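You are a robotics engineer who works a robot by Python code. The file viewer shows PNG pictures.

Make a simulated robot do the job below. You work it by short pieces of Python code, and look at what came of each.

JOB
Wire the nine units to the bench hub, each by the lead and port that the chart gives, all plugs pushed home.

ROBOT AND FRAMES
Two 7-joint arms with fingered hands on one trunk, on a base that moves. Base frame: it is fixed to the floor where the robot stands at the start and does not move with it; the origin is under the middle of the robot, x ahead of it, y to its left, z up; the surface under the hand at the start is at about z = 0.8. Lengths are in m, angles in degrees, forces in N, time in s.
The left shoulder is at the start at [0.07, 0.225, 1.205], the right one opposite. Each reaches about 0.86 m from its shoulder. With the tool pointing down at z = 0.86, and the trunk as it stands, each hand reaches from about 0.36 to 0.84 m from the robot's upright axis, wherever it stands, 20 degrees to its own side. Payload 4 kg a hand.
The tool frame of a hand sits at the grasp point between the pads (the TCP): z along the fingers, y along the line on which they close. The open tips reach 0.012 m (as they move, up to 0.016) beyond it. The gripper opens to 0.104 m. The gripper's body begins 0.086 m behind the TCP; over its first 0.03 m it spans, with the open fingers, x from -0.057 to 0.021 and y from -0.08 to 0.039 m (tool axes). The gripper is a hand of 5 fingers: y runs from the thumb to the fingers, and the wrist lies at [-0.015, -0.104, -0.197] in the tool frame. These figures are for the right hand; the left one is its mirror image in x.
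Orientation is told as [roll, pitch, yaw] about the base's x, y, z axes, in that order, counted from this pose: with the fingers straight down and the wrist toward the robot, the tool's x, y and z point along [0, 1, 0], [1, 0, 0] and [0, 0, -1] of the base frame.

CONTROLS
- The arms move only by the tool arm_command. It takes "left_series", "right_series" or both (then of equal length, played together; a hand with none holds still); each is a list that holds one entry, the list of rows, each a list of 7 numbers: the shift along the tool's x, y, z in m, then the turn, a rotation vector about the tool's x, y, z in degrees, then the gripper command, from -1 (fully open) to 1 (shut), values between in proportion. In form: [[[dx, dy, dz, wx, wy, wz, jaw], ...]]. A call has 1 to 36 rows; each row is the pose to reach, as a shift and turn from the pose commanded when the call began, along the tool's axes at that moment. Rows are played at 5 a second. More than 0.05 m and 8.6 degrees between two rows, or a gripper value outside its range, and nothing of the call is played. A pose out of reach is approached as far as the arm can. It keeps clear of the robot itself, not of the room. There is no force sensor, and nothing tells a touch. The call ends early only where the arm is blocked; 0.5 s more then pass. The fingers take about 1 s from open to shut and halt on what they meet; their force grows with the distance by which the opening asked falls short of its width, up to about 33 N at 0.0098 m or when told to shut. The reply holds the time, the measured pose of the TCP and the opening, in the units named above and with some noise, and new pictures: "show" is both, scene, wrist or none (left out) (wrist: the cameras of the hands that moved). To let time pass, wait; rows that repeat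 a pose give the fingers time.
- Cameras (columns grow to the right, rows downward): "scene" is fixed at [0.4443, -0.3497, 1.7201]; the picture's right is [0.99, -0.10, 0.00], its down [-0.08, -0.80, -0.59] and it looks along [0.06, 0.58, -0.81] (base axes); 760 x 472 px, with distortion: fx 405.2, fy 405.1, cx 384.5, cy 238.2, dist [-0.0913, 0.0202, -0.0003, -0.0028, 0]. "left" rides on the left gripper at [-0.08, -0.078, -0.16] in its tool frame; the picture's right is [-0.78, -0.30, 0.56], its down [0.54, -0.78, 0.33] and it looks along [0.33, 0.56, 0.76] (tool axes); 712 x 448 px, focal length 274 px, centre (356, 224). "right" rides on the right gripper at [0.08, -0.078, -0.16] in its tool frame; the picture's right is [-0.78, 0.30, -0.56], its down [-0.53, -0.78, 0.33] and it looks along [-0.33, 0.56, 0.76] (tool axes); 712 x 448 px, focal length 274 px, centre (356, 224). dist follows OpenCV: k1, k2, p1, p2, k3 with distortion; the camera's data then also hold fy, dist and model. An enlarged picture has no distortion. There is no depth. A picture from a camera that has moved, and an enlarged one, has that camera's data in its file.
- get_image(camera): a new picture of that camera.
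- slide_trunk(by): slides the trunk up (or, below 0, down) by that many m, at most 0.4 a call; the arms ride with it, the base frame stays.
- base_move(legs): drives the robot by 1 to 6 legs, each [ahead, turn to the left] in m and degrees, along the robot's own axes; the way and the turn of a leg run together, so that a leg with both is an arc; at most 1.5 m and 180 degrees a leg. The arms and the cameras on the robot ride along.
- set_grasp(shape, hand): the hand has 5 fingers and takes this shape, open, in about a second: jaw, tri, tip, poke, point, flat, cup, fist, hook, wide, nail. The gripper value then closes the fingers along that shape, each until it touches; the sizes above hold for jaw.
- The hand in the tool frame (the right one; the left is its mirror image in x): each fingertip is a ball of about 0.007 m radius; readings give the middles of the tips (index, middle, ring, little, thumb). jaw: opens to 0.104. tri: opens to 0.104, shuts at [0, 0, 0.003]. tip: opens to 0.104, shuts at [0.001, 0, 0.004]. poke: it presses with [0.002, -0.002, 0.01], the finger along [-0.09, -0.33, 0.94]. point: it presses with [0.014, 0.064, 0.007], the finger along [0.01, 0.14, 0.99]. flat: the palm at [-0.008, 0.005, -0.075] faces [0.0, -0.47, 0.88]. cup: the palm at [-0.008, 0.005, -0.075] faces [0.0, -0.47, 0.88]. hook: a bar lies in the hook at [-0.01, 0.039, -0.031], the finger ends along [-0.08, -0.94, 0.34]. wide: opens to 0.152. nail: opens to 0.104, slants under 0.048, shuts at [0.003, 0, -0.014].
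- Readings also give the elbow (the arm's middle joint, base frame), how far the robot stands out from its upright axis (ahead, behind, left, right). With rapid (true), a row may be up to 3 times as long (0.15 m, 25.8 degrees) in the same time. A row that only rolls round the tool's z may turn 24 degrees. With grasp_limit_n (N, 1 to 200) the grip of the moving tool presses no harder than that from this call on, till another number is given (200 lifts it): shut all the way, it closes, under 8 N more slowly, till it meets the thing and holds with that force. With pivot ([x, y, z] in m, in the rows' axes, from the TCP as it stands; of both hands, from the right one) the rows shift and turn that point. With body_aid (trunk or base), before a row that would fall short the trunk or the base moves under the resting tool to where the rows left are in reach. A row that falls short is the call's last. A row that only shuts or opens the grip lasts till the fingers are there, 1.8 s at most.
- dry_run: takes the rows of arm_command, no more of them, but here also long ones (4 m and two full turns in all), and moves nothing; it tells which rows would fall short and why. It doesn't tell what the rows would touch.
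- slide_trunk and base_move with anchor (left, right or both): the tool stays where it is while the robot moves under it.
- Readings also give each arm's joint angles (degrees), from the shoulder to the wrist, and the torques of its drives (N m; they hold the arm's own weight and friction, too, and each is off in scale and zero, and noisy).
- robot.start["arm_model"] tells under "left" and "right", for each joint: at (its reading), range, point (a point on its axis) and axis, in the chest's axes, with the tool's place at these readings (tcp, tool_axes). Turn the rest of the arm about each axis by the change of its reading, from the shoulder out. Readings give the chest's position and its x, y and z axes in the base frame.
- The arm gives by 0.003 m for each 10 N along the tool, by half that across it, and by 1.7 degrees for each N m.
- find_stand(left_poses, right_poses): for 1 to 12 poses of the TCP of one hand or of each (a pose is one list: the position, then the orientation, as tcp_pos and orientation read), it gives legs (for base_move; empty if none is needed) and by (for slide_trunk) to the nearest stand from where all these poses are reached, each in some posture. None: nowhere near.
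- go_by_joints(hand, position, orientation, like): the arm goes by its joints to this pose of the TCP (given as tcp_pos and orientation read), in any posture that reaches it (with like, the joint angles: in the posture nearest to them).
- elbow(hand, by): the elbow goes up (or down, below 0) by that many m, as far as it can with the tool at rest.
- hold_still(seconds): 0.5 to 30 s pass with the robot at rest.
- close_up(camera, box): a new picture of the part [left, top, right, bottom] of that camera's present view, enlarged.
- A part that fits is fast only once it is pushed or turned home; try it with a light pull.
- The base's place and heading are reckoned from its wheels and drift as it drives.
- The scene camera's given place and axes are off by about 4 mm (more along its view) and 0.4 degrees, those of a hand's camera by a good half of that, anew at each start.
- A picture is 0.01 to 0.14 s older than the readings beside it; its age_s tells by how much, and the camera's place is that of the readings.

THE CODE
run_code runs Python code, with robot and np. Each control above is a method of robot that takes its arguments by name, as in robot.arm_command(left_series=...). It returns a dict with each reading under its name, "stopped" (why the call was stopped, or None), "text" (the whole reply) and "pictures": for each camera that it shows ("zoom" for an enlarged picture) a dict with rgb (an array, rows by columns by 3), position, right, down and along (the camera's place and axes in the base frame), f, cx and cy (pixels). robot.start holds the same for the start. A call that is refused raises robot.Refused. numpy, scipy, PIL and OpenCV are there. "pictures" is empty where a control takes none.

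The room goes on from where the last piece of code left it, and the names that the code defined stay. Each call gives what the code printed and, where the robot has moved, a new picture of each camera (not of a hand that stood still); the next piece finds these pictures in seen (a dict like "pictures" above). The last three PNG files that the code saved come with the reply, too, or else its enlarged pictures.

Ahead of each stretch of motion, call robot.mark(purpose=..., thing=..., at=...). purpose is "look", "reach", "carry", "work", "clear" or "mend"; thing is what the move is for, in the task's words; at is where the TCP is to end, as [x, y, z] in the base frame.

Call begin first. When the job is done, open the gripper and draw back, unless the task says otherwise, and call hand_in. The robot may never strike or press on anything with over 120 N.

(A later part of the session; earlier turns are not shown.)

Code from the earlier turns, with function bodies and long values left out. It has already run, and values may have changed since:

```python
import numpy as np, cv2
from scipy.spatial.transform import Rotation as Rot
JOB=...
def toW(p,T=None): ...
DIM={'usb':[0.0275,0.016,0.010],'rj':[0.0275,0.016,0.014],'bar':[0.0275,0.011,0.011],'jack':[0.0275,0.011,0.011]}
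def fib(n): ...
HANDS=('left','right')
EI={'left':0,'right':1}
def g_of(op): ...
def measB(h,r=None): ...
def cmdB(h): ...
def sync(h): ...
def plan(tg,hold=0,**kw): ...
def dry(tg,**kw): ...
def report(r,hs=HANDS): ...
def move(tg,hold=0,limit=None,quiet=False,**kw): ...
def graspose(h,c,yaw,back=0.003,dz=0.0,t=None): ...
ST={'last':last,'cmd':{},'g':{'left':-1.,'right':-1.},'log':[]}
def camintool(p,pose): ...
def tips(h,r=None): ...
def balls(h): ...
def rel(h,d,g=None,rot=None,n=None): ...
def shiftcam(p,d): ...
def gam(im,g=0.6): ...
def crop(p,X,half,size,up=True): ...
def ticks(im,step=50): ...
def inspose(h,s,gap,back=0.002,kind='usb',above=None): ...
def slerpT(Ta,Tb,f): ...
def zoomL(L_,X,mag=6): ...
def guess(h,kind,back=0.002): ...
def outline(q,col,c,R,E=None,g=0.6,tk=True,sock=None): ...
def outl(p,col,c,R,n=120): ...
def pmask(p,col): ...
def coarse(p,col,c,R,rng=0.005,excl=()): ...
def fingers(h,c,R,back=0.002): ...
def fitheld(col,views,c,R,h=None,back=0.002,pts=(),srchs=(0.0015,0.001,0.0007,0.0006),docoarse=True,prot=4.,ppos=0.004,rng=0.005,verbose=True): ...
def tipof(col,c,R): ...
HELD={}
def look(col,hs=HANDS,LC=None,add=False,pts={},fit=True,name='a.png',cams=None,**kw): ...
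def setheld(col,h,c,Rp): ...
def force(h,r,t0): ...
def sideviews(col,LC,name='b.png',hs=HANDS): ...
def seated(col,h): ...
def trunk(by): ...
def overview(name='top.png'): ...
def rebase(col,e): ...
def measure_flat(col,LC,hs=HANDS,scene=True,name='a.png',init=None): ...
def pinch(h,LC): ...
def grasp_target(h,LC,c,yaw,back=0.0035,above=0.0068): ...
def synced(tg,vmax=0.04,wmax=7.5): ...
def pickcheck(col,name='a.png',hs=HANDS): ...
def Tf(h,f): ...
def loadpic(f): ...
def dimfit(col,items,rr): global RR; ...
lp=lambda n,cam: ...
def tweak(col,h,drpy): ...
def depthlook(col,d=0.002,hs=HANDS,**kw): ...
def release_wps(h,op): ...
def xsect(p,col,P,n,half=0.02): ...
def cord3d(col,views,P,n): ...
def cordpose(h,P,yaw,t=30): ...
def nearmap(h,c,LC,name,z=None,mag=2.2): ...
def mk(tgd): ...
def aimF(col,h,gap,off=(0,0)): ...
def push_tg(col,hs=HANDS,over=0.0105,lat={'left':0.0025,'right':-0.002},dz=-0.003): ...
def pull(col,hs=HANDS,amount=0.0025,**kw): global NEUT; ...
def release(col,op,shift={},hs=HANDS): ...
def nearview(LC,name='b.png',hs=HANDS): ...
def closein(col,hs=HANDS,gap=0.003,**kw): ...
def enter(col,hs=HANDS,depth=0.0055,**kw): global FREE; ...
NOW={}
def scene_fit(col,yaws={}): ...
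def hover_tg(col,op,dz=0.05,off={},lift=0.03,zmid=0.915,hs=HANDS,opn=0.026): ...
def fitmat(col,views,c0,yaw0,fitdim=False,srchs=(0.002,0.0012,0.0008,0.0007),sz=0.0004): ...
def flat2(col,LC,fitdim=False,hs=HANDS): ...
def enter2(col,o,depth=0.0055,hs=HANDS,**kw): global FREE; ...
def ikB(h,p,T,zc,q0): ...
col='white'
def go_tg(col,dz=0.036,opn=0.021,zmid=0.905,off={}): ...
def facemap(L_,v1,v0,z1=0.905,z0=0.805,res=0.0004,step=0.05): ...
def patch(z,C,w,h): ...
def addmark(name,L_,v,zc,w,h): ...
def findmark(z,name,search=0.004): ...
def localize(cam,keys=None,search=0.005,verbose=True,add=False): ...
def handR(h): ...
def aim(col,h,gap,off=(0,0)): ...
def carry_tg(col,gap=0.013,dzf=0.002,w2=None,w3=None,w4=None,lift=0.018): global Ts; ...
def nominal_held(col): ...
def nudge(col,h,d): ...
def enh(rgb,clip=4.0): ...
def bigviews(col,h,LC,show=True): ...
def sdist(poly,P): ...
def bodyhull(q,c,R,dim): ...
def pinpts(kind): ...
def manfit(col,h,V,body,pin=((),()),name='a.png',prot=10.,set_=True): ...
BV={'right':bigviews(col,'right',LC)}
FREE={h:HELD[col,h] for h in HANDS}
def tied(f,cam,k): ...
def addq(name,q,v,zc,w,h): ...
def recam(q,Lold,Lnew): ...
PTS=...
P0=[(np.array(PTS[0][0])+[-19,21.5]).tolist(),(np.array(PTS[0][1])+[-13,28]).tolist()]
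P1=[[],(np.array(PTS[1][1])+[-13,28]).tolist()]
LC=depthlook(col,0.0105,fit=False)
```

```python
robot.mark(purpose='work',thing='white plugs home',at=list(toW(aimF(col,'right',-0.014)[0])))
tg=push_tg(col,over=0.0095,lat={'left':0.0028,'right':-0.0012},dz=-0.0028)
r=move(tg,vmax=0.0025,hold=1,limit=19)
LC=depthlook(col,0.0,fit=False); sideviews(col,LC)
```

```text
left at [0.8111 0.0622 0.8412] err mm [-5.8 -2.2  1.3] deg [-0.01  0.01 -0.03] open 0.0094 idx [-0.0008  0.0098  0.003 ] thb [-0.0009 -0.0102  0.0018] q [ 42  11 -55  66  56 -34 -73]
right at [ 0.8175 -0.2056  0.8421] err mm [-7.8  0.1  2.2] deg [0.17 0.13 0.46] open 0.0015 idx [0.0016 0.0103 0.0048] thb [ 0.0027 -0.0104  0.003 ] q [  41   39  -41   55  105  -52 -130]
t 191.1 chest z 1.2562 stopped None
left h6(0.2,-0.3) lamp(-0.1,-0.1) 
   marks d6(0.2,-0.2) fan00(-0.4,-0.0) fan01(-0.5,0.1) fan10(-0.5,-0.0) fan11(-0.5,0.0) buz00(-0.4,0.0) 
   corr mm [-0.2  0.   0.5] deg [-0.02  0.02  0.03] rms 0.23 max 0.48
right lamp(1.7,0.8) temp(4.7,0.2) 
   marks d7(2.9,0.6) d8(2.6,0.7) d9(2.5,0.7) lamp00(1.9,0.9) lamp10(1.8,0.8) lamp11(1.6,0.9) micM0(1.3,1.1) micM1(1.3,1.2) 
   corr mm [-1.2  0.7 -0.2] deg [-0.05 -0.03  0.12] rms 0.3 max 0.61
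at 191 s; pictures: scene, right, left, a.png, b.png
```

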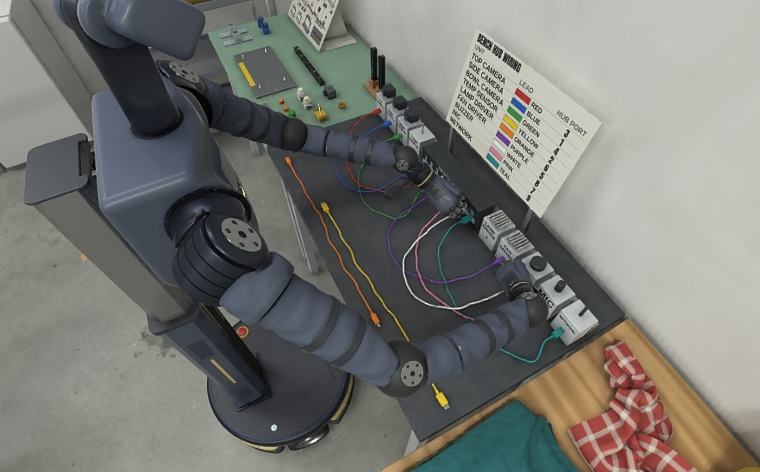

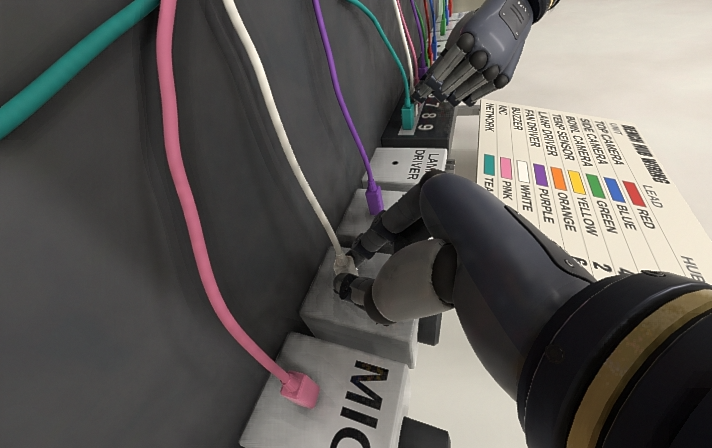

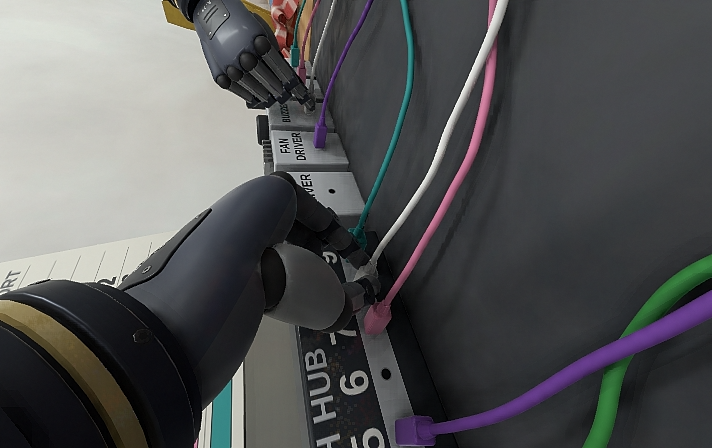

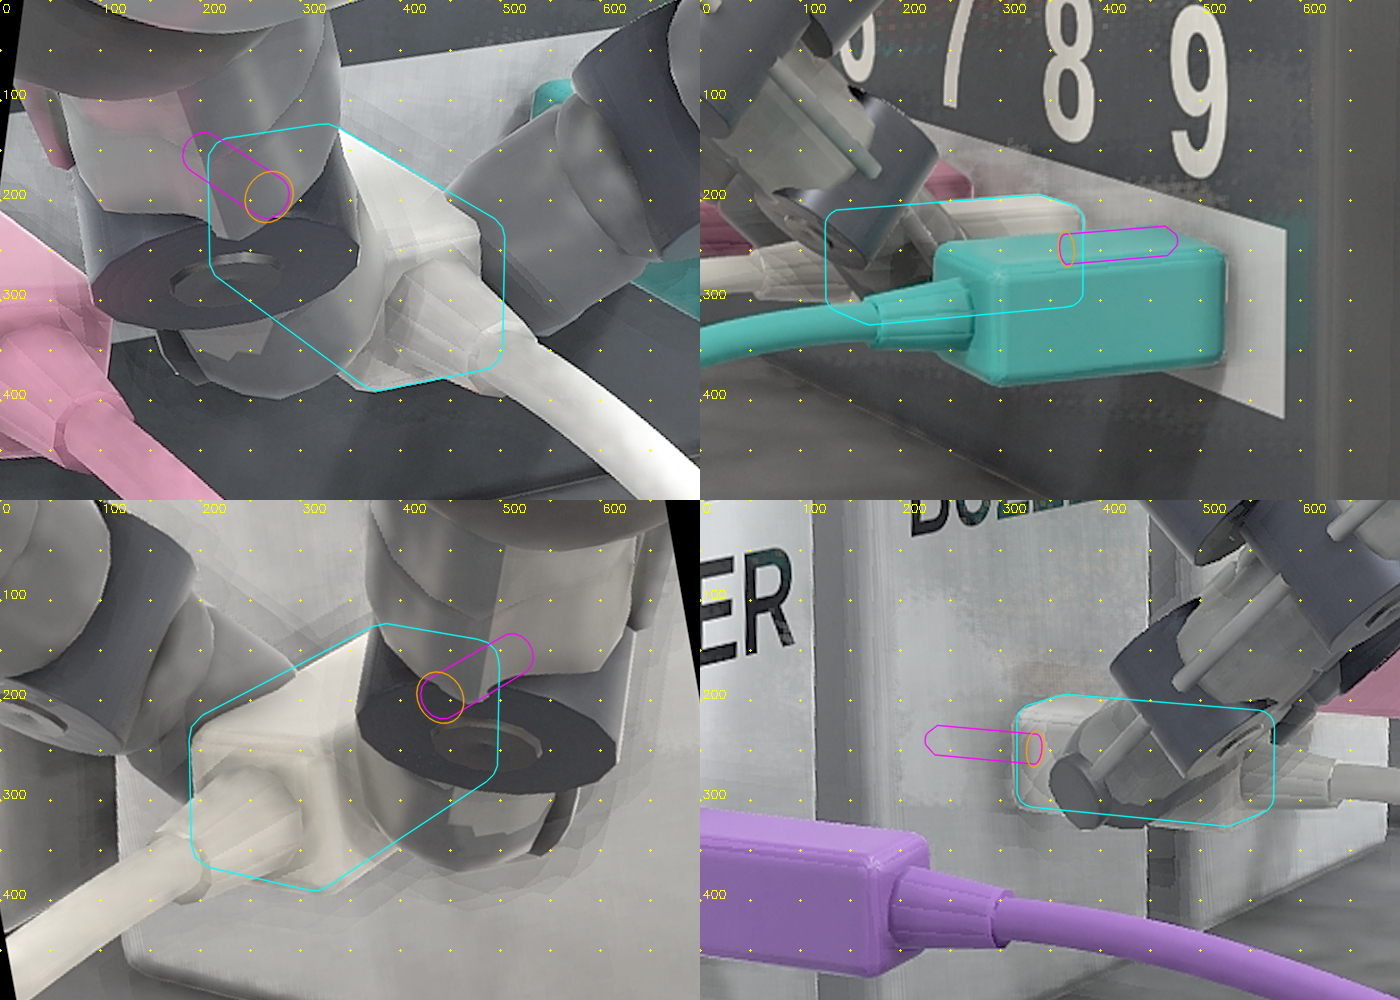

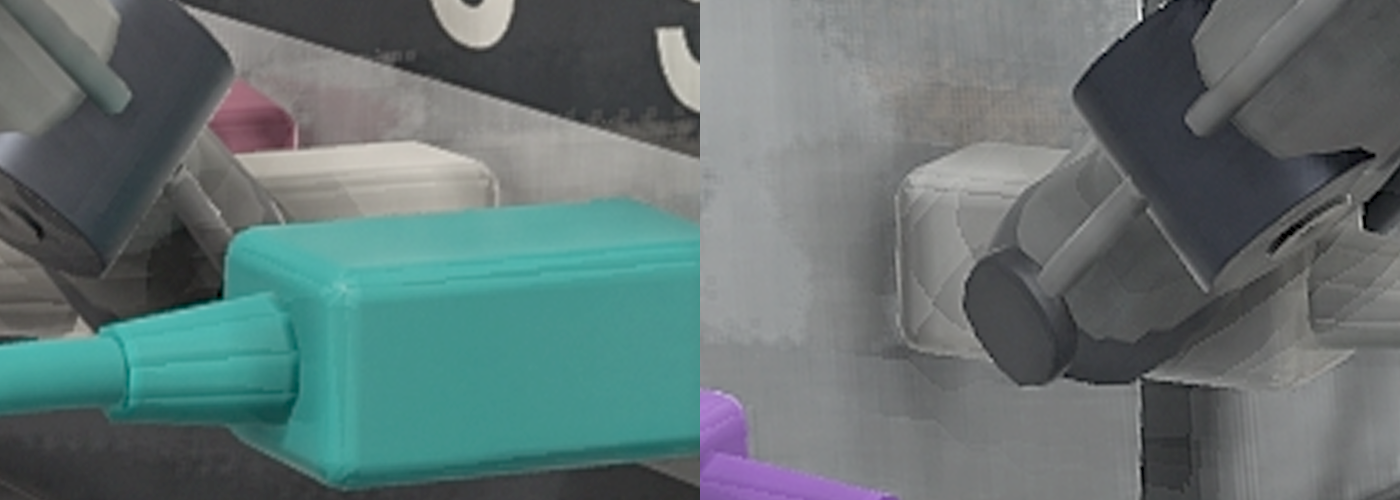

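```python
LC=pull(col,fit=False,amount=0.0022)
```

```text
left at [0.8092 0.0617 0.8423] err mm [ 2.7 -0.1 -0.4] deg [0.19 0.1  0.17] open 0.01 idx [-0.0006  0.0097  0.0034] thb [ 0.0005 -0.0126  0.0041] q [ 41  12 -55  68  53 -34 -70]
right at [ 0.8148 -0.2041  0.8424] err mm [ 1.1  0.8 -0.6] deg [ 0.09 -0.17  0.26] open 0.0015 idx [0.0004 0.0101 0.0051] thb [-0.0007 -0.0112  0.0022] q [  39   40  -40   58  105  -51 -129]
t 192.8 chest z 1.2555 stopped None
left h6(-1.7,-0.9) lamp(-2.9,-0.7) 
   marks d6(-1.7,-0.7) fan00(-3.7,-0.3) fan01(-3.8,-0.3) fan10(-3.7,-0.4) fan11(-3.9,-0.4) buz00(-4.3,-0.3) 
   corr mm [-0.3  1.4 -0.1] deg [-0.14  0.03  0.06] rms 0.25 max 0.46
right lamp(0.2,-0.8) temp(-0.1,-0.5) 
   marks d7(0.4,-0.7) d8(0.4,-0.7) d9(0.4,-0.8) lamp00(0.1,-0.8) lamp10(0.1,-0.7) lamp11(0.1,-0.8) micM0(0.4,-0.9) micM1(0.3,-0.9) 
   corr mm [ 0.6  0.2 -0.6] deg [-0.03  0.02 -0.06] rms 0.3 max 0.58
at 193 s; pictures: scene, a.png, b.png
```

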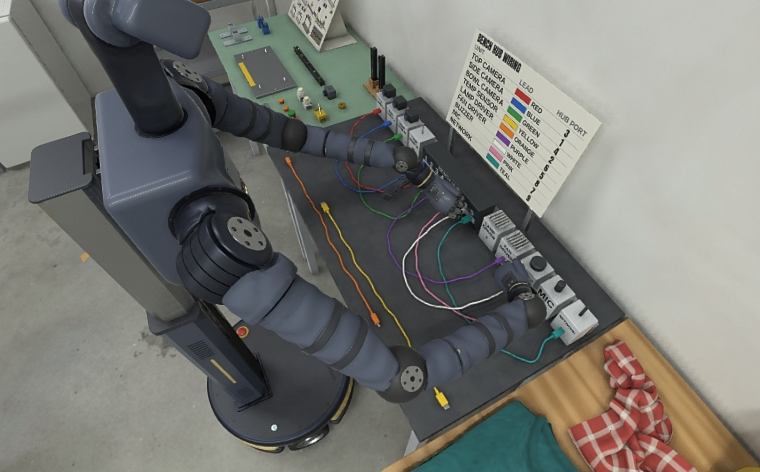

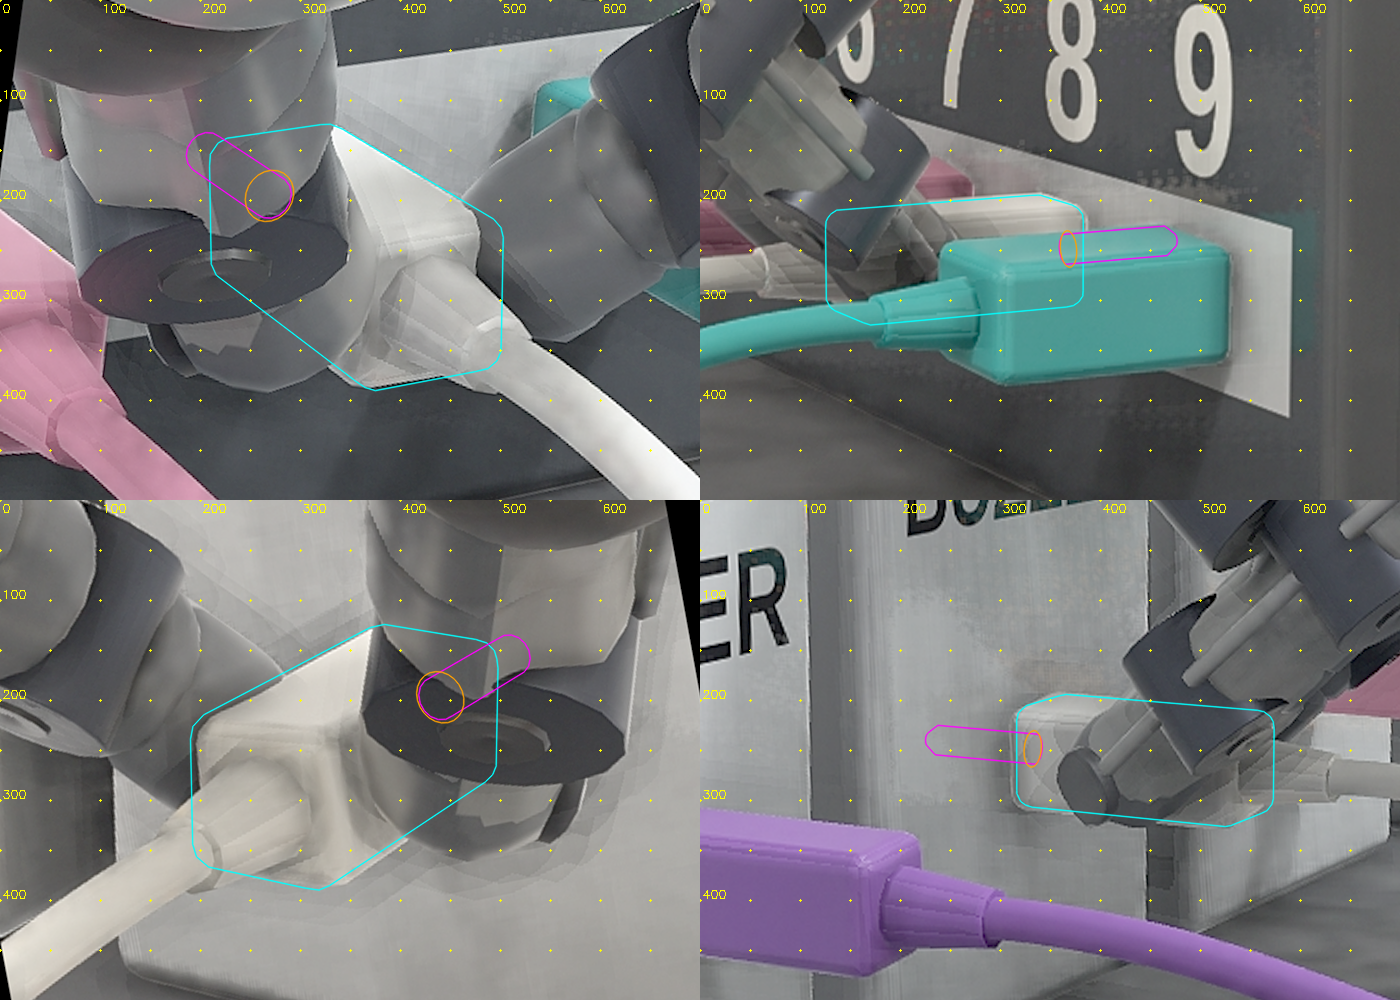

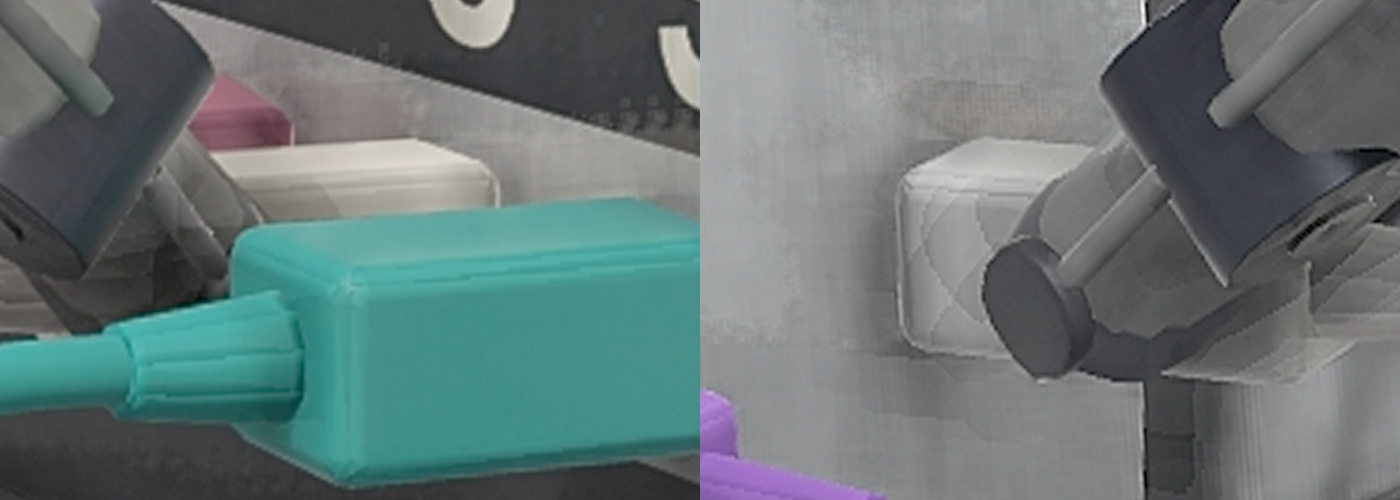

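```python
r=release(col,{'left':0.0165,'right':0.022},shift={'left':0.0}); report(r); overview()
LC={h:localize(h,verbose=False) for h in HANDS}; nearview(LC)
```

```text
left at [0.8099 0.0611 0.8418] err mm [ 0.7 -0.7 -0.4] deg [ 0.29 -0.    0.07] open 0.0165 idx [-0.0015  0.0129  0.003 ] thb [ 0.002  -0.0146  0.0029] q [ 42  11 -55  67  54 -34 -71]
right at [ 0.8176 -0.2055  0.8417] err mm [ 1.2 -0.5 -0.8] deg [ 0.09 -0.17  0.26] open 0.0197 idx [-0.0009  0.0175  0.0042] thb [ 0.0007 -0.019   0.003 ] q [  39   40  -40   57  105  -51 -129]
t 194.6 chest z 1.2559 stopped None
at 195 s; pictures: scene, right, left, top.png, b.png
```

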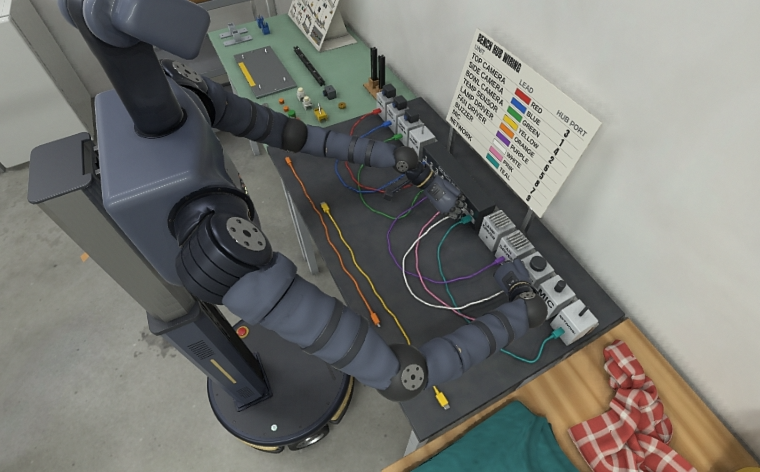

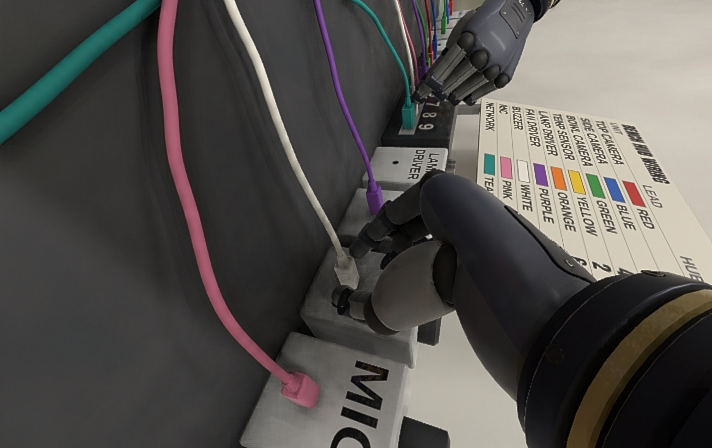

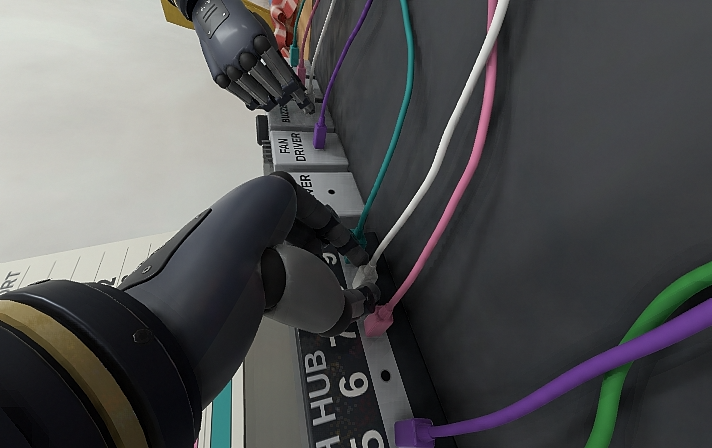

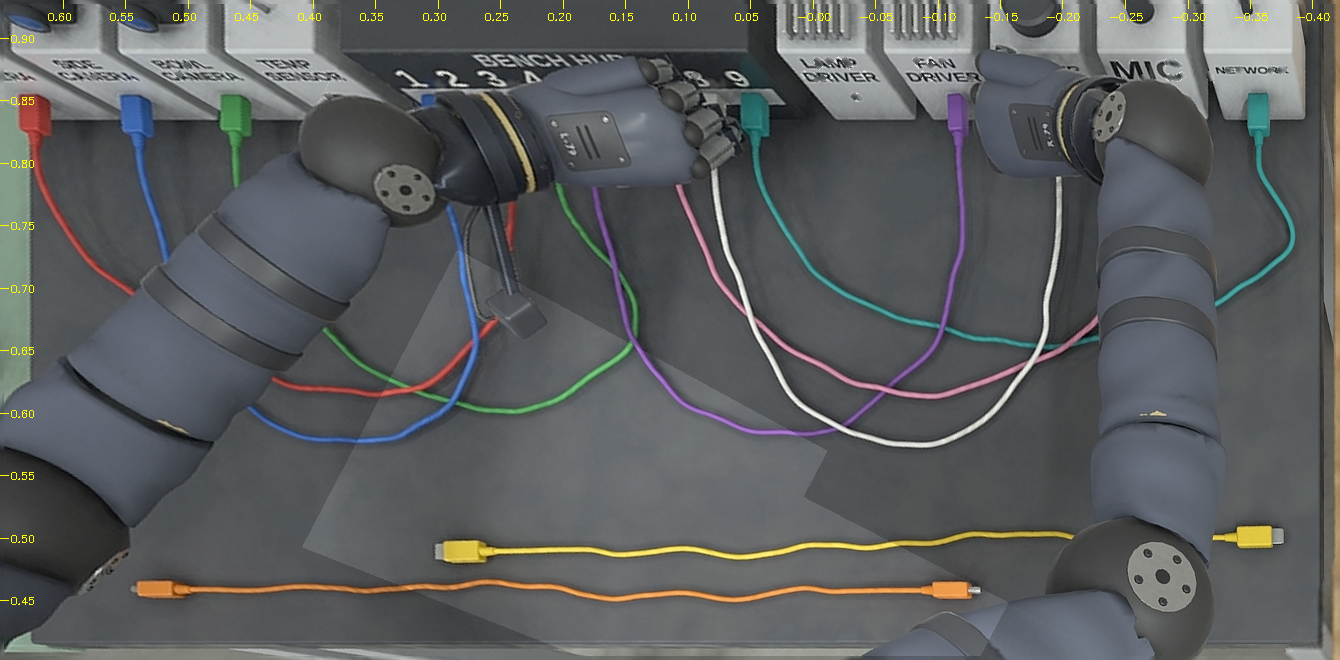

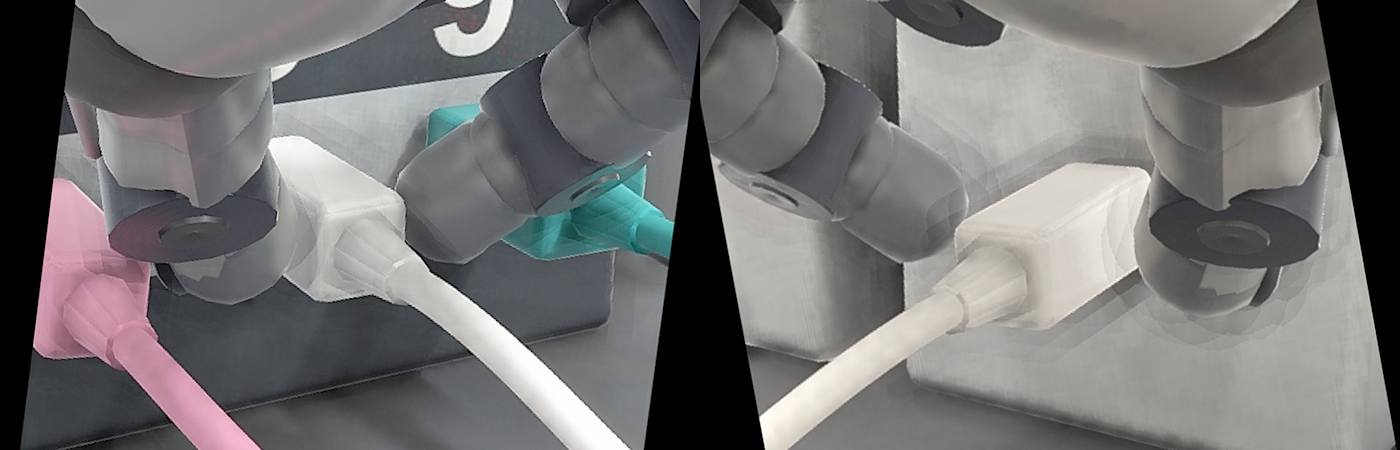

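```python
col='yellow'; DIM_now=DIM['usb']
scene_fit(col)
ROLL={'left':0.,'right':0.}; BACK={'left':0.0045,'right':0.009}
def hover_tg(col,op,dz=0.036,lift=0.03,zmid=0.915,opn=0.022):
    tg={}
    for h in HANDS:
        p0,T0=cmdB(h); p1,T1=graspose(h,*NOW[col,h],back=BACK[h]-0.001); p1=p1+[0,0,dz]
        tg[h]=[(p0+[-0.010,0,lift],T0,g_of(op[h]),2),((p0+p1)/2*[1,1,0]+[-0.015,0,zmid],slerpT(T0,T1,0.5),g_of(opn)),(p1,T1,g_of(opn))]
    return synced(tg)
tg=hover_tg(col,{'left':0.0165,'right':0.022},opn=0.024)
t2={h:tg[h]+[(*graspose(h,*NOW[col,h]),None)] for h in HANDS}
d=dry(t2)
# whole way on to the sockets in long rows
rows={}
for h in HANDS:
    p0,T0=ST['cmd'][h]; pg,Tg=graspose(h,*NOW[col,h]); pf,Tf_=inspose(h,JOB[col][EI[h]],0.013,back=BACK[h]); ph,_=inspose(h,JOB[col][EI[h]],-0.022,back=BACK[h])
    W=[w[:2] for w in t2[h]]+[(pg*0.55+pf*0.45+[0,0,0.07],slerpT(Tg,Tf_,0.3)),(pf+[-0.03,0,0.05],slerpT(Tg,Tf_,0.85)),(pf,Tf_),(ph,Tf_)]
    rows[h+'_series']=[[[float(a) for a in np.r_[T0.T@(toW(p)-p0),np.degrees(Rot.from_matrix(T0.T@toW(p,T)[1]).as_rotvec()),g_of(0.016)]] for p,T in W]]
print(robot.dry_run(**rows)['text'])
```

```text
left [0.4889 0.2773 0.8095] 91.5 [58] was [0.4881 0.2776 0.8095] 91.38415687042108
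right [ 0.5006 -0.3538  0.8095] -88.8 [70] was [ 0.5    -0.3545  0.8095] -88.3366206317506
20 rows; every row is in reach
left fingertips at the last pose, as now bent (base frame): [[0.37, 0.446, 0.806], [0.37, 0.408, 0.858], [0.365, 0.415, 0.876], [0.362, 0.42, 0.886], [0.344, 0.437, 0.808]]
right fingertips at the last pose, as now bent (base frame): [[0.615, -0.13, 0.806], [0.583, -0.111, 0.853], [0.584, -0.118, 0.869], [0.584, -0.123, 0.881], [0.581, -0.143, 0.808]]
every row is in reach
left fingertips at the last pose, as now bent (base frame): [[0.65, 0.63, 0.833], [0.612, 0.631, 0.885], [0.619, 0.636, 0.902], [0.624, 0.639, 0.913], [0.641, 0.657, 0.835]]
right fingertips at the last pose, as now bent (base frame): [[0.676, 0.557, 0.833], [0.656, 0.526, 0.88], [0.663, 0.526, 0.896], [0.668, 0.526, 0.908], [0.688, 0.522, 0.834]]
at 195 s; pictures: scene, a.png
```

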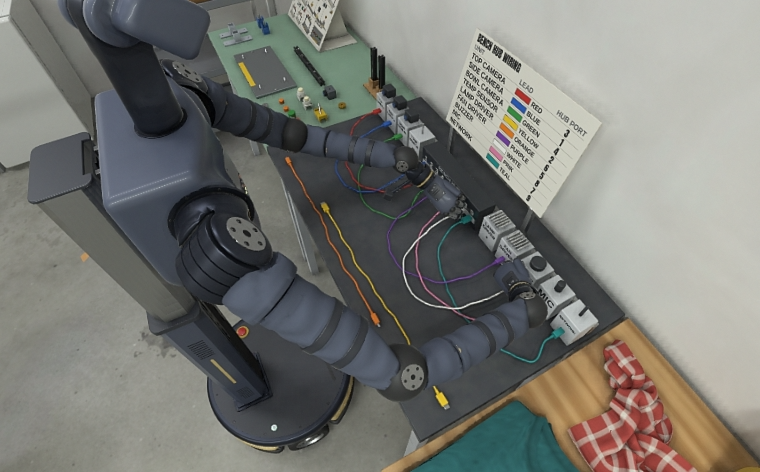

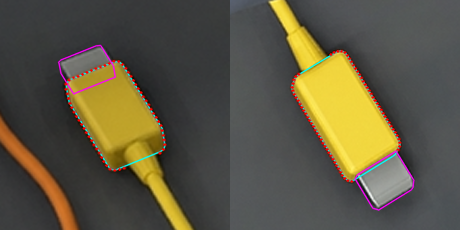

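```python
robot.mark(purpose='reach',thing='yellow lead plugs',at=list(toW(graspose('right',*NOW[col,'right'])[0])))
r=move(tg,hold=1)
LC={h:localize(h,add=True,search=0.006) for h in HANDS}
FL=flat2(col,LC,False)
for h in HANDS: nearmap(h,FL[h][0],LC,'n_%s.png'%h)
```

```text
left at [0.4873 0.2727 0.8479] err mm [-1.7  0.9 -2. ] deg [-0.03  0.   -0.03] open 0.0237 idx [0.0002 0.0194 0.0042] thb [-0.0009 -0.0203  0.0029] q [ -11    9  -46  121  -57 -100   20]
right at [ 0.5007 -0.3422  0.8495] err mm [ 0.3  1.7 -0.4] deg [-0.13 -0.2  -0.09] open 0.0211 idx [0.     0.019  0.0052] thb [-0.0002 -0.0198  0.003 ] q [-33  44  -2 127 -18 -68  23]
t 199.0 chest z 1.2554 stopped None
left h2(0.4,0.9) temp(0.6,1.1) 
   marks temp00(0.5,1.2) temp01(0.5,1.2) temp10(0.6,1.2) temp11(0.5,1.1) d1(0.4,0.8) d2(0.3,0.8) 
   corr mm [ 0.  -0.2  0.4] deg [ 0.06  0.13 -0.01] rms 0.33 max 0.7
right 
   marks micC(1.7,-0.2) 
   corr mm [0.1 0.4 0.2] deg [-0.14  0.01  0.04] rms 0.1 max 0.13
left [0.489  0.2779 0.8094] 90.8 [0.028  0.0161 0.0096] vs scene [ 0.1  0.6 -0. ] rms 0.59
right [ 0.5005 -0.3522  0.8094] -88.4 [0.028  0.0161 0.0096] vs scene [-0.1  1.6 -0. ] rms 0.59
at 199 s; pictures: scene, right, left, a.png, n_left.png, n_right.png
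```

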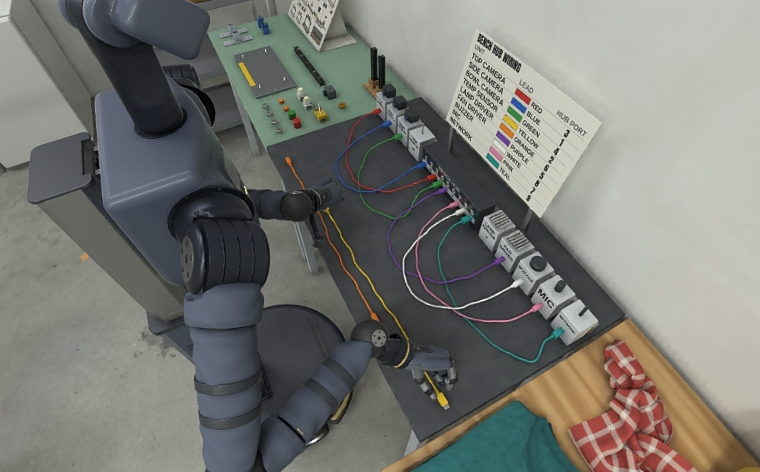

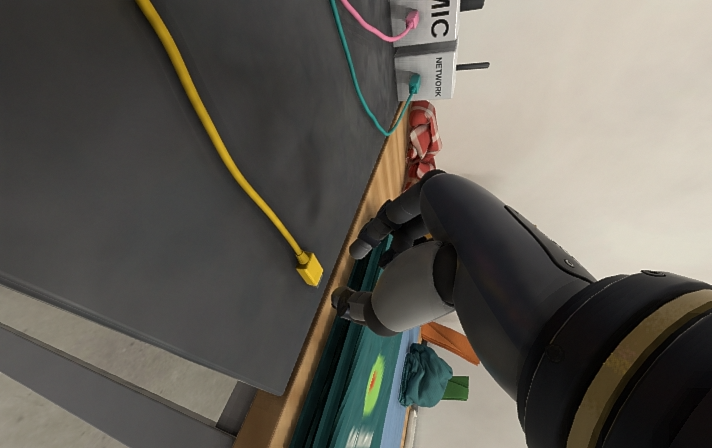

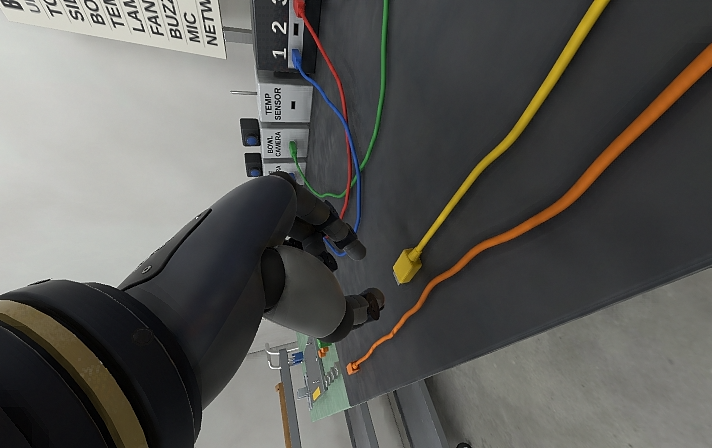

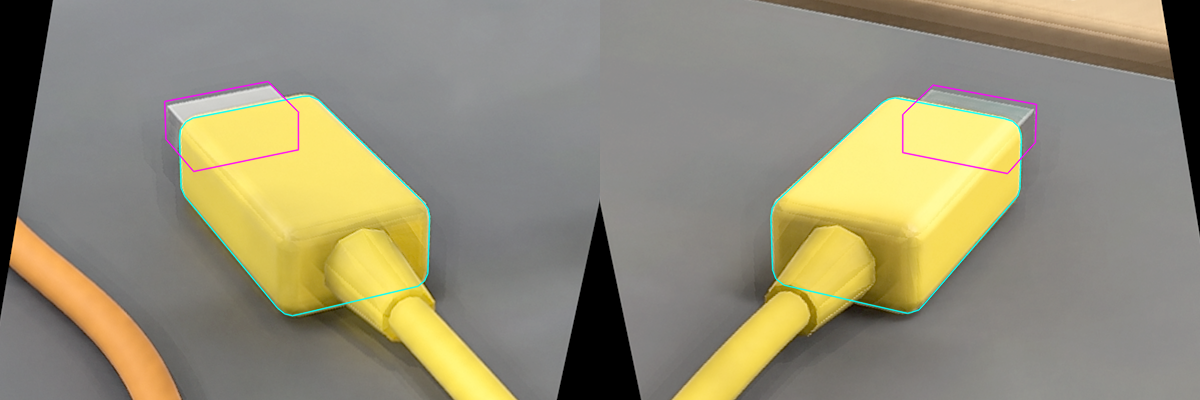

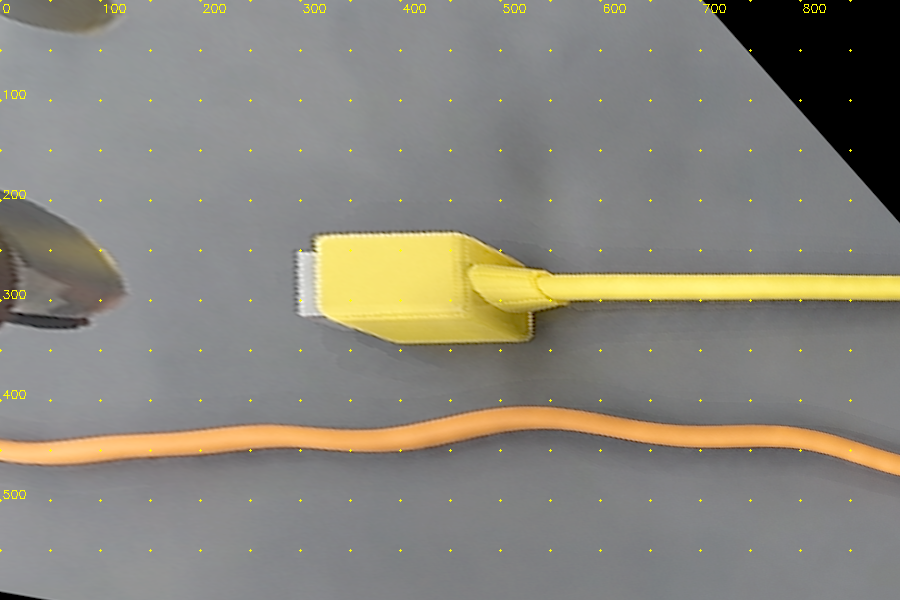

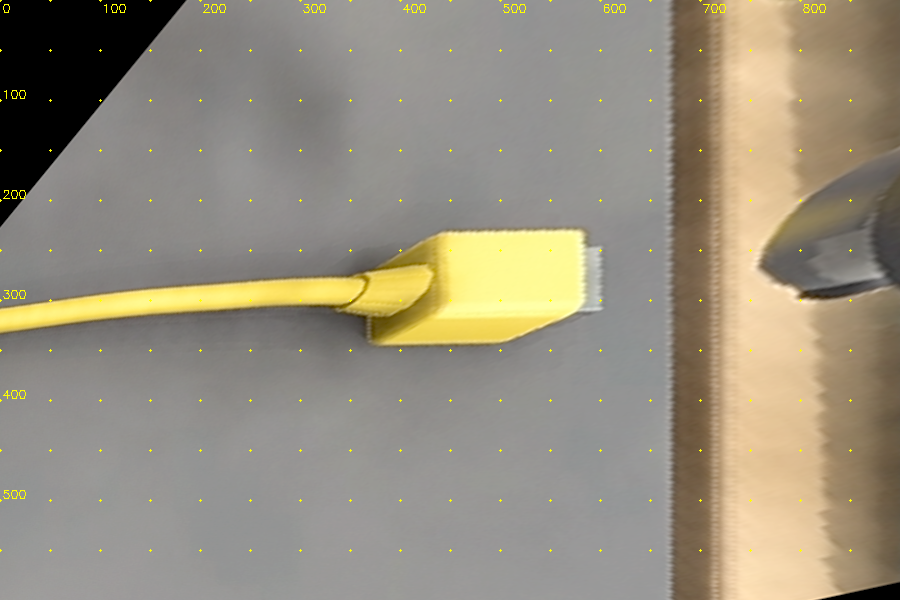

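```python
FL={'left':(np.array([0.489,0.2778,0.8095]),91.0),'right':(np.array([0.5005,-0.3528,0.8095]),-88.5)}
bk={'left':0.003,'right':0.007}
GT={h:grasp_target(h,LC,*FL[h],back=bk[h],above=0.0072) for h in HANDS}
GN={h:graspose(h,*FL[h],back=bk[h]+0.001,dz=0.0012) for h in HANDS}
for h in HANDS: print(h,GT[h][0].round(4),GN[h][0].round(4))
offs={'left':np.array([0.0006,0,0]),'right':np.array([0.0,0,0])}; op={'left':0.022,'right':0.024}
tg={}
for h in HANDS:
    p=(GT[h][0]+GN[h][0])/2+offs[h]; tg[h]=[(p+[0,0,0.014],GT[h][1],g_of(op[h])),(p,GT[h][1],g_of(op[h]),2)]
d=dry(tg,vmax=0.015)
if 'every row is in reach' in d['text']:
    r=move(tg,vmax=0.015,hold=1)
    LC={h:localize(h,add=True,search=0.006,verbose=False) for h in HANDS}
    for h in HANDS:
        z=zoomL(LC[h],FL[h][0],6); f=fitmat(col,[z],FL[h][0],FL[h][1],False,srchs=(0.002,0.0012,0.0008),sz=0.0003)
        print(h,'pinch',pinch(h,LC).round(4),'plug',FL[h][0].round(4),f[0].round(4),f[1],f[4])
    nearview(LC)
```

```text
left [0.4901 0.2715 0.8164] [0.4891 0.2718 0.8151]
right [ 0.5006 -0.3454  0.8162] [ 0.5002 -0.3428  0.8151]
4 rows; every row is in reach
left fingertips at the last pose, as now bent (base frame): [[0.377, 0.449, 0.808], [0.366, 0.415, 0.852], [0.361, 0.42, 0.869], [0.358, 0.423, 0.881], [0.341, 0.434, 0.809]]
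right fingertips at the last pose, as now bent (base frame): [[0.614, -0.125, 0.808], [0.583, -0.108, 0.852], [0.582, -0.115, 0.87], [0.582, -0.119, 0.882], [0.578, -0.139, 0.809]]
left at [0.4901 0.2728 0.8154] err mm [-0.1  1.2 -0.4] deg [-0.03  0.   -0.04] open 0.0225 idx [-0.0003  0.018   0.0034] thb [ 0.0002 -0.0192  0.0031] q [-12  11 -46 116 -55 -97  26]
right at [ 0.5022 -0.3437  0.8148] err mm [ 1.8  0.4 -0.8] deg [-0.12 -0.2   0.16] open 0.021 idx [0.0002 0.0185 0.0047] thb [-0.0002 -0.0198  0.003 ] q [-31  42  -6 121 -22 -63  26]
t 200.0 chest z 1.2536 stopped None
left pinch [0.4898 0.2757 0.8118] plug [0.489  0.2778 0.8095] [0.4874 0.2768 0.8094] 90.70524516051132 0.3559446079633212
right pinch [ 0.5017 -0.3466  0.8122] plug [ 0.5005 -0.3528  0.8095] [ 0.5004 -0.3518  0.8095] -87.26916640871089 0.7906600739172635
at 200 s; pictures: scene, right, left, b.png
```

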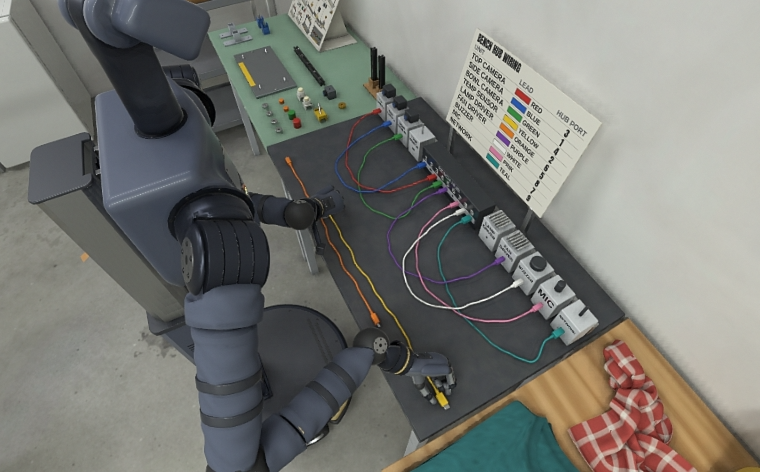

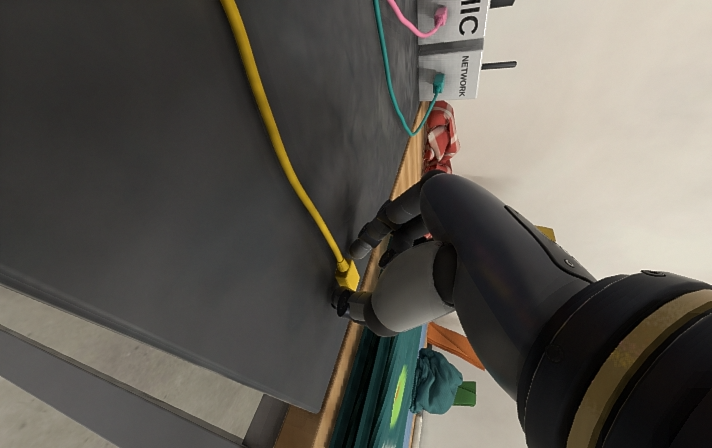

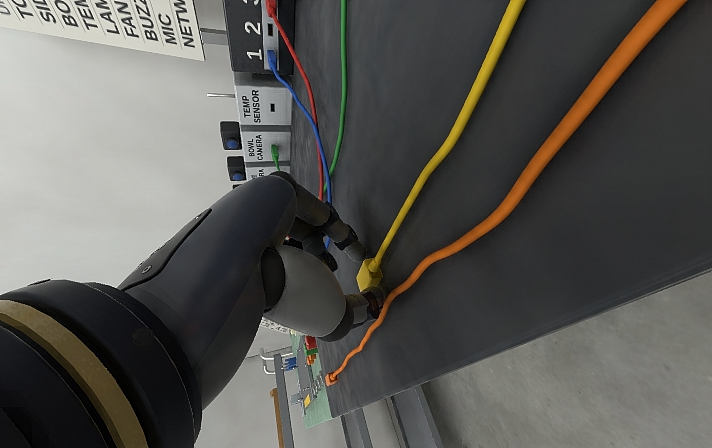

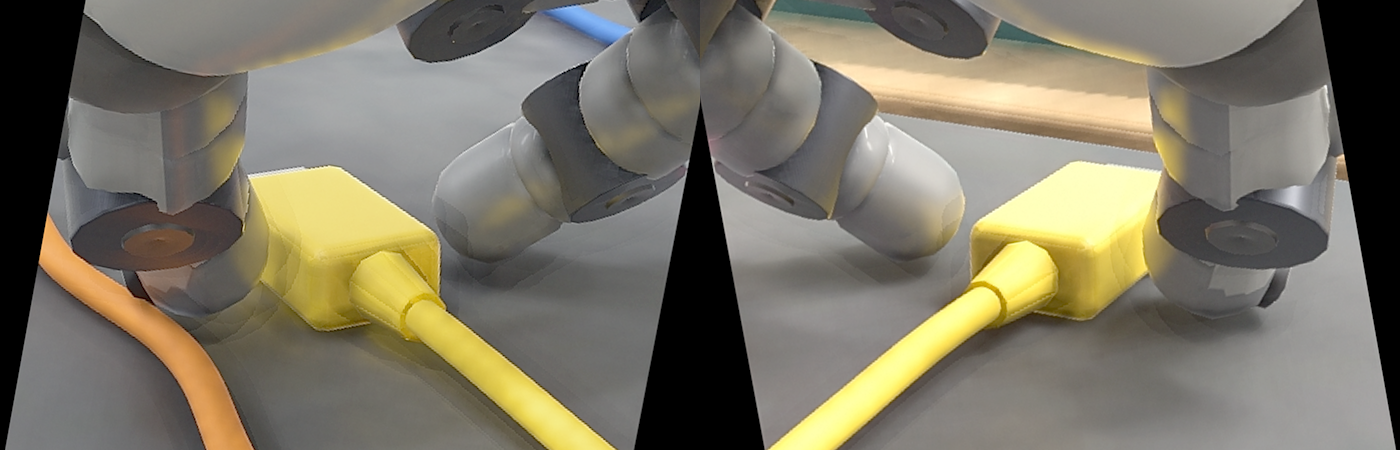

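```python
d={'left':[-0.0011,-0.0008,-0.0002],'right':[-0.0010,0.0012,-0.0005]}
r=move({h:[rel(h,d[h],g_of(0.0195),n=1),rel(h,d[h],1.,n=1)] for h in HANDS},hold=2,limit=22,ease=False)
pickcheck(col)
```

```text
left at [0.4886 0.2719 0.8146] err mm [-0.6  1.  -1. ] deg [-0.03 -0.1  -0.04] open 0.0178 idx [-0.0011  0.0114  0.0026] thb [ 0.0002 -0.0138  0.002 ] q [-12  11 -46 116 -55 -97  26]
right at [ 0.5009 -0.3433  0.8164] err mm [ 1.4 -0.4  1.3] deg [-0.12 -0.3   0.26] open 0.0076 idx [0.001  0.0125 0.0038] thb [-0.0002 -0.0136  0.0041] q [-32  42  -6 121 -22 -63  26]
t 201.5 chest z 1.2535 stopped None
at 201 s; pictures: scene, right, left, a.png
```

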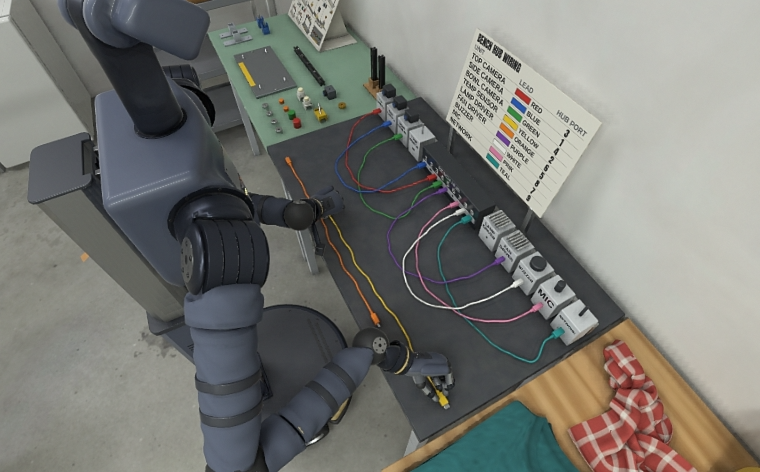

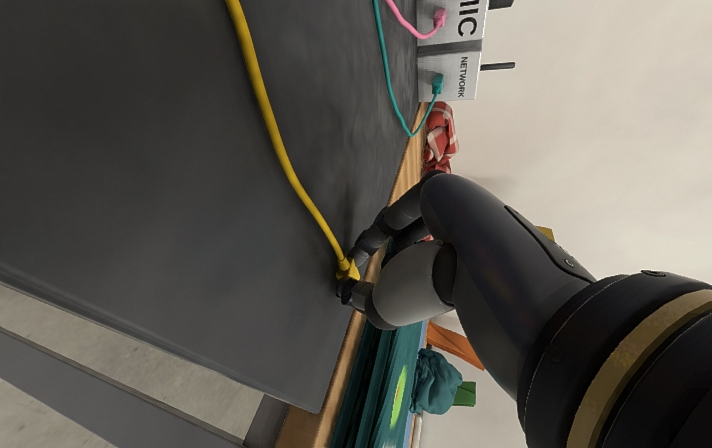

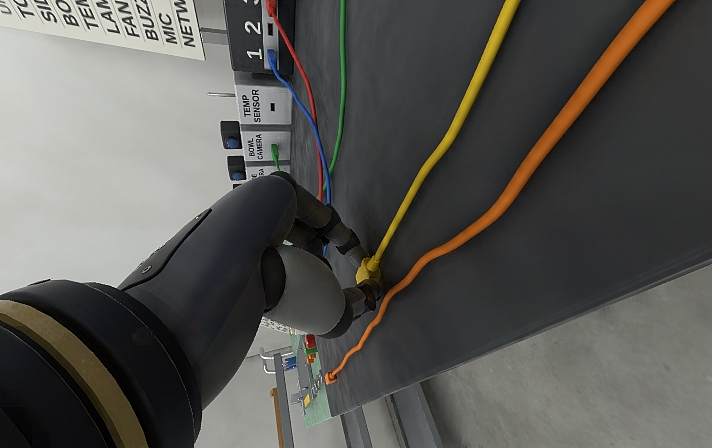

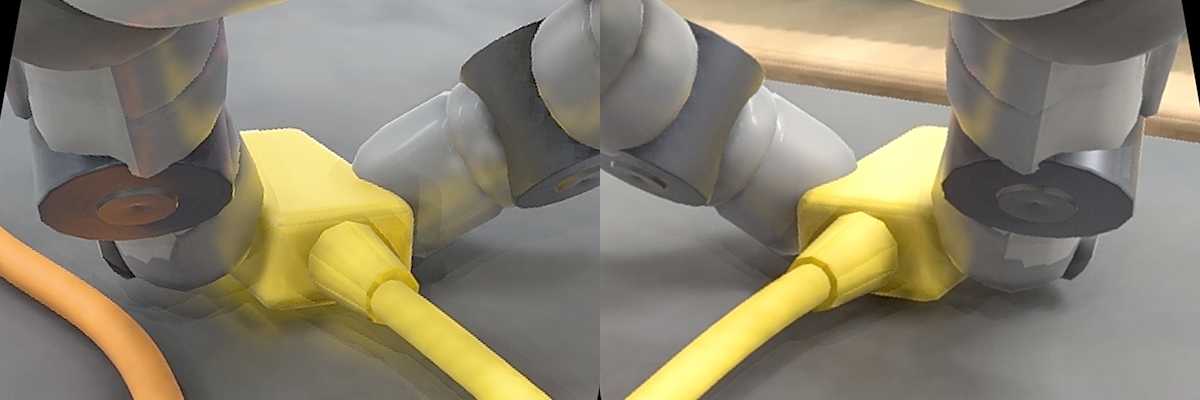

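```python
BACK={'left':0.004,'right':0.0085}
tg=carry_tg(col,dzf=0.0018,w4={'left':[-0.006,0.002,0.028],'right':[-0.006,-0.003,0.028]},w3={'left':[0.755,0.347,0.89],'right':[0.748,0.14,0.892]})
for h in HANDS: print(h,[w[0].round(3) for w in tg[h]])
d=dry(tg,vmax=0.036,wmax=7,hold=2)
if 'every row is in reach' in d['text']:
    robot.mark(purpose='carry',thing='yellow lead to the temp sensor and hub port 2',at=list(toW(tg['right'][-1][0])))
    r=move(tg,vmax=0.036,wmax=7,hold=2)
    nominal_held(col); LC=look(col,add=True)
```

```text
left [array([0.49 , 0.269, 0.834]), array([0.626, 0.278, 0.895]), array([0.755, 0.347, 0.89 ]), array([0.787, 0.357, 0.87 ]), array([0.793, 0.355, 0.842])]
right [array([ 0.5  , -0.341,  0.833]), array([ 0.63 , -0.249,  0.895]), array([0.748, 0.14 , 0.892]), array([0.783, 0.244, 0.87 ]), array([0.789, 0.247, 0.842])]
27 rows; every row is in reach
left fingertips at the last pose, as now bent (base frame): [[0.617, 0.618, 0.835], [0.58, 0.619, 0.886], [0.587, 0.625, 0.902], [0.591, 0.627, 0.915], [0.608, 0.642, 0.836]]
right fingertips at the last pose, as now bent (base frame): [[0.644, 0.538, 0.835], [0.62, 0.513, 0.883], [0.629, 0.512, 0.901], [0.633, 0.512, 0.912], [0.653, 0.515, 0.836]]
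left at [0.7928 0.3553 0.8403] err mm [-0.7  0.1 -2.1] deg [ 0.07 -0.1  -0.04] open 0.015 idx [-0.0011  0.0114  0.0026] thb [ 0.0002 -0.0138  0.002 ] q [  36   46  -50   76   96  -34 -107]
right at [0.7884 0.2475 0.8428] err mm [-0.6  0.3  0.5] deg [-0.33 -0.1  -0.14] open 0.0082 idx [0.0011 0.0123 0.005 ] thb [ 0.0021 -0.0125  0.0032] q [ 47  -2 -67  60  34 -32 -47]
t 207.0 chest z 1.2536 stopped None
left h2(-1.0,-0.3) lamp(-0.5,-0.3) 
   marks fan00(-0.9,-0.3) fan01(-0.9,-0.2) fan10(-0.9,-0.2) fan11(-0.9,-0.2) buz00(-0.7,-0.2) buz01(-0.7,-0.2) 
   corr mm [-0.   0.8 -0.4] deg [ 0.01 -0.01  0.01] rms 0.32 max 0.9
right 
   marks d4(0.6,0.3) d3(0.6,0.1) 
   corr mm [-0.3  0.3 -0.1] deg [-0.04 -0.01  0.05] rms 0.4 max 0.54
   edges [63, 52] inl 108 med 0.48
left temp tip-socket mm [-12.9   1.5  -0.4] roll,pitch,yaw [ 1.5 -2.5  1.7] | vs nominal [ 2.1  0.8 -3.2]
   edges [51, 39] inl 83 med 0.65
right h2 tip-socket mm [-15.5   0.9  -0.7] roll,pitch,yaw [-2.  -0.   1.3] | vs nominal [ 4.   0.4 -2.5]
at 207 s; pictures: scene, right, left, a.png
```

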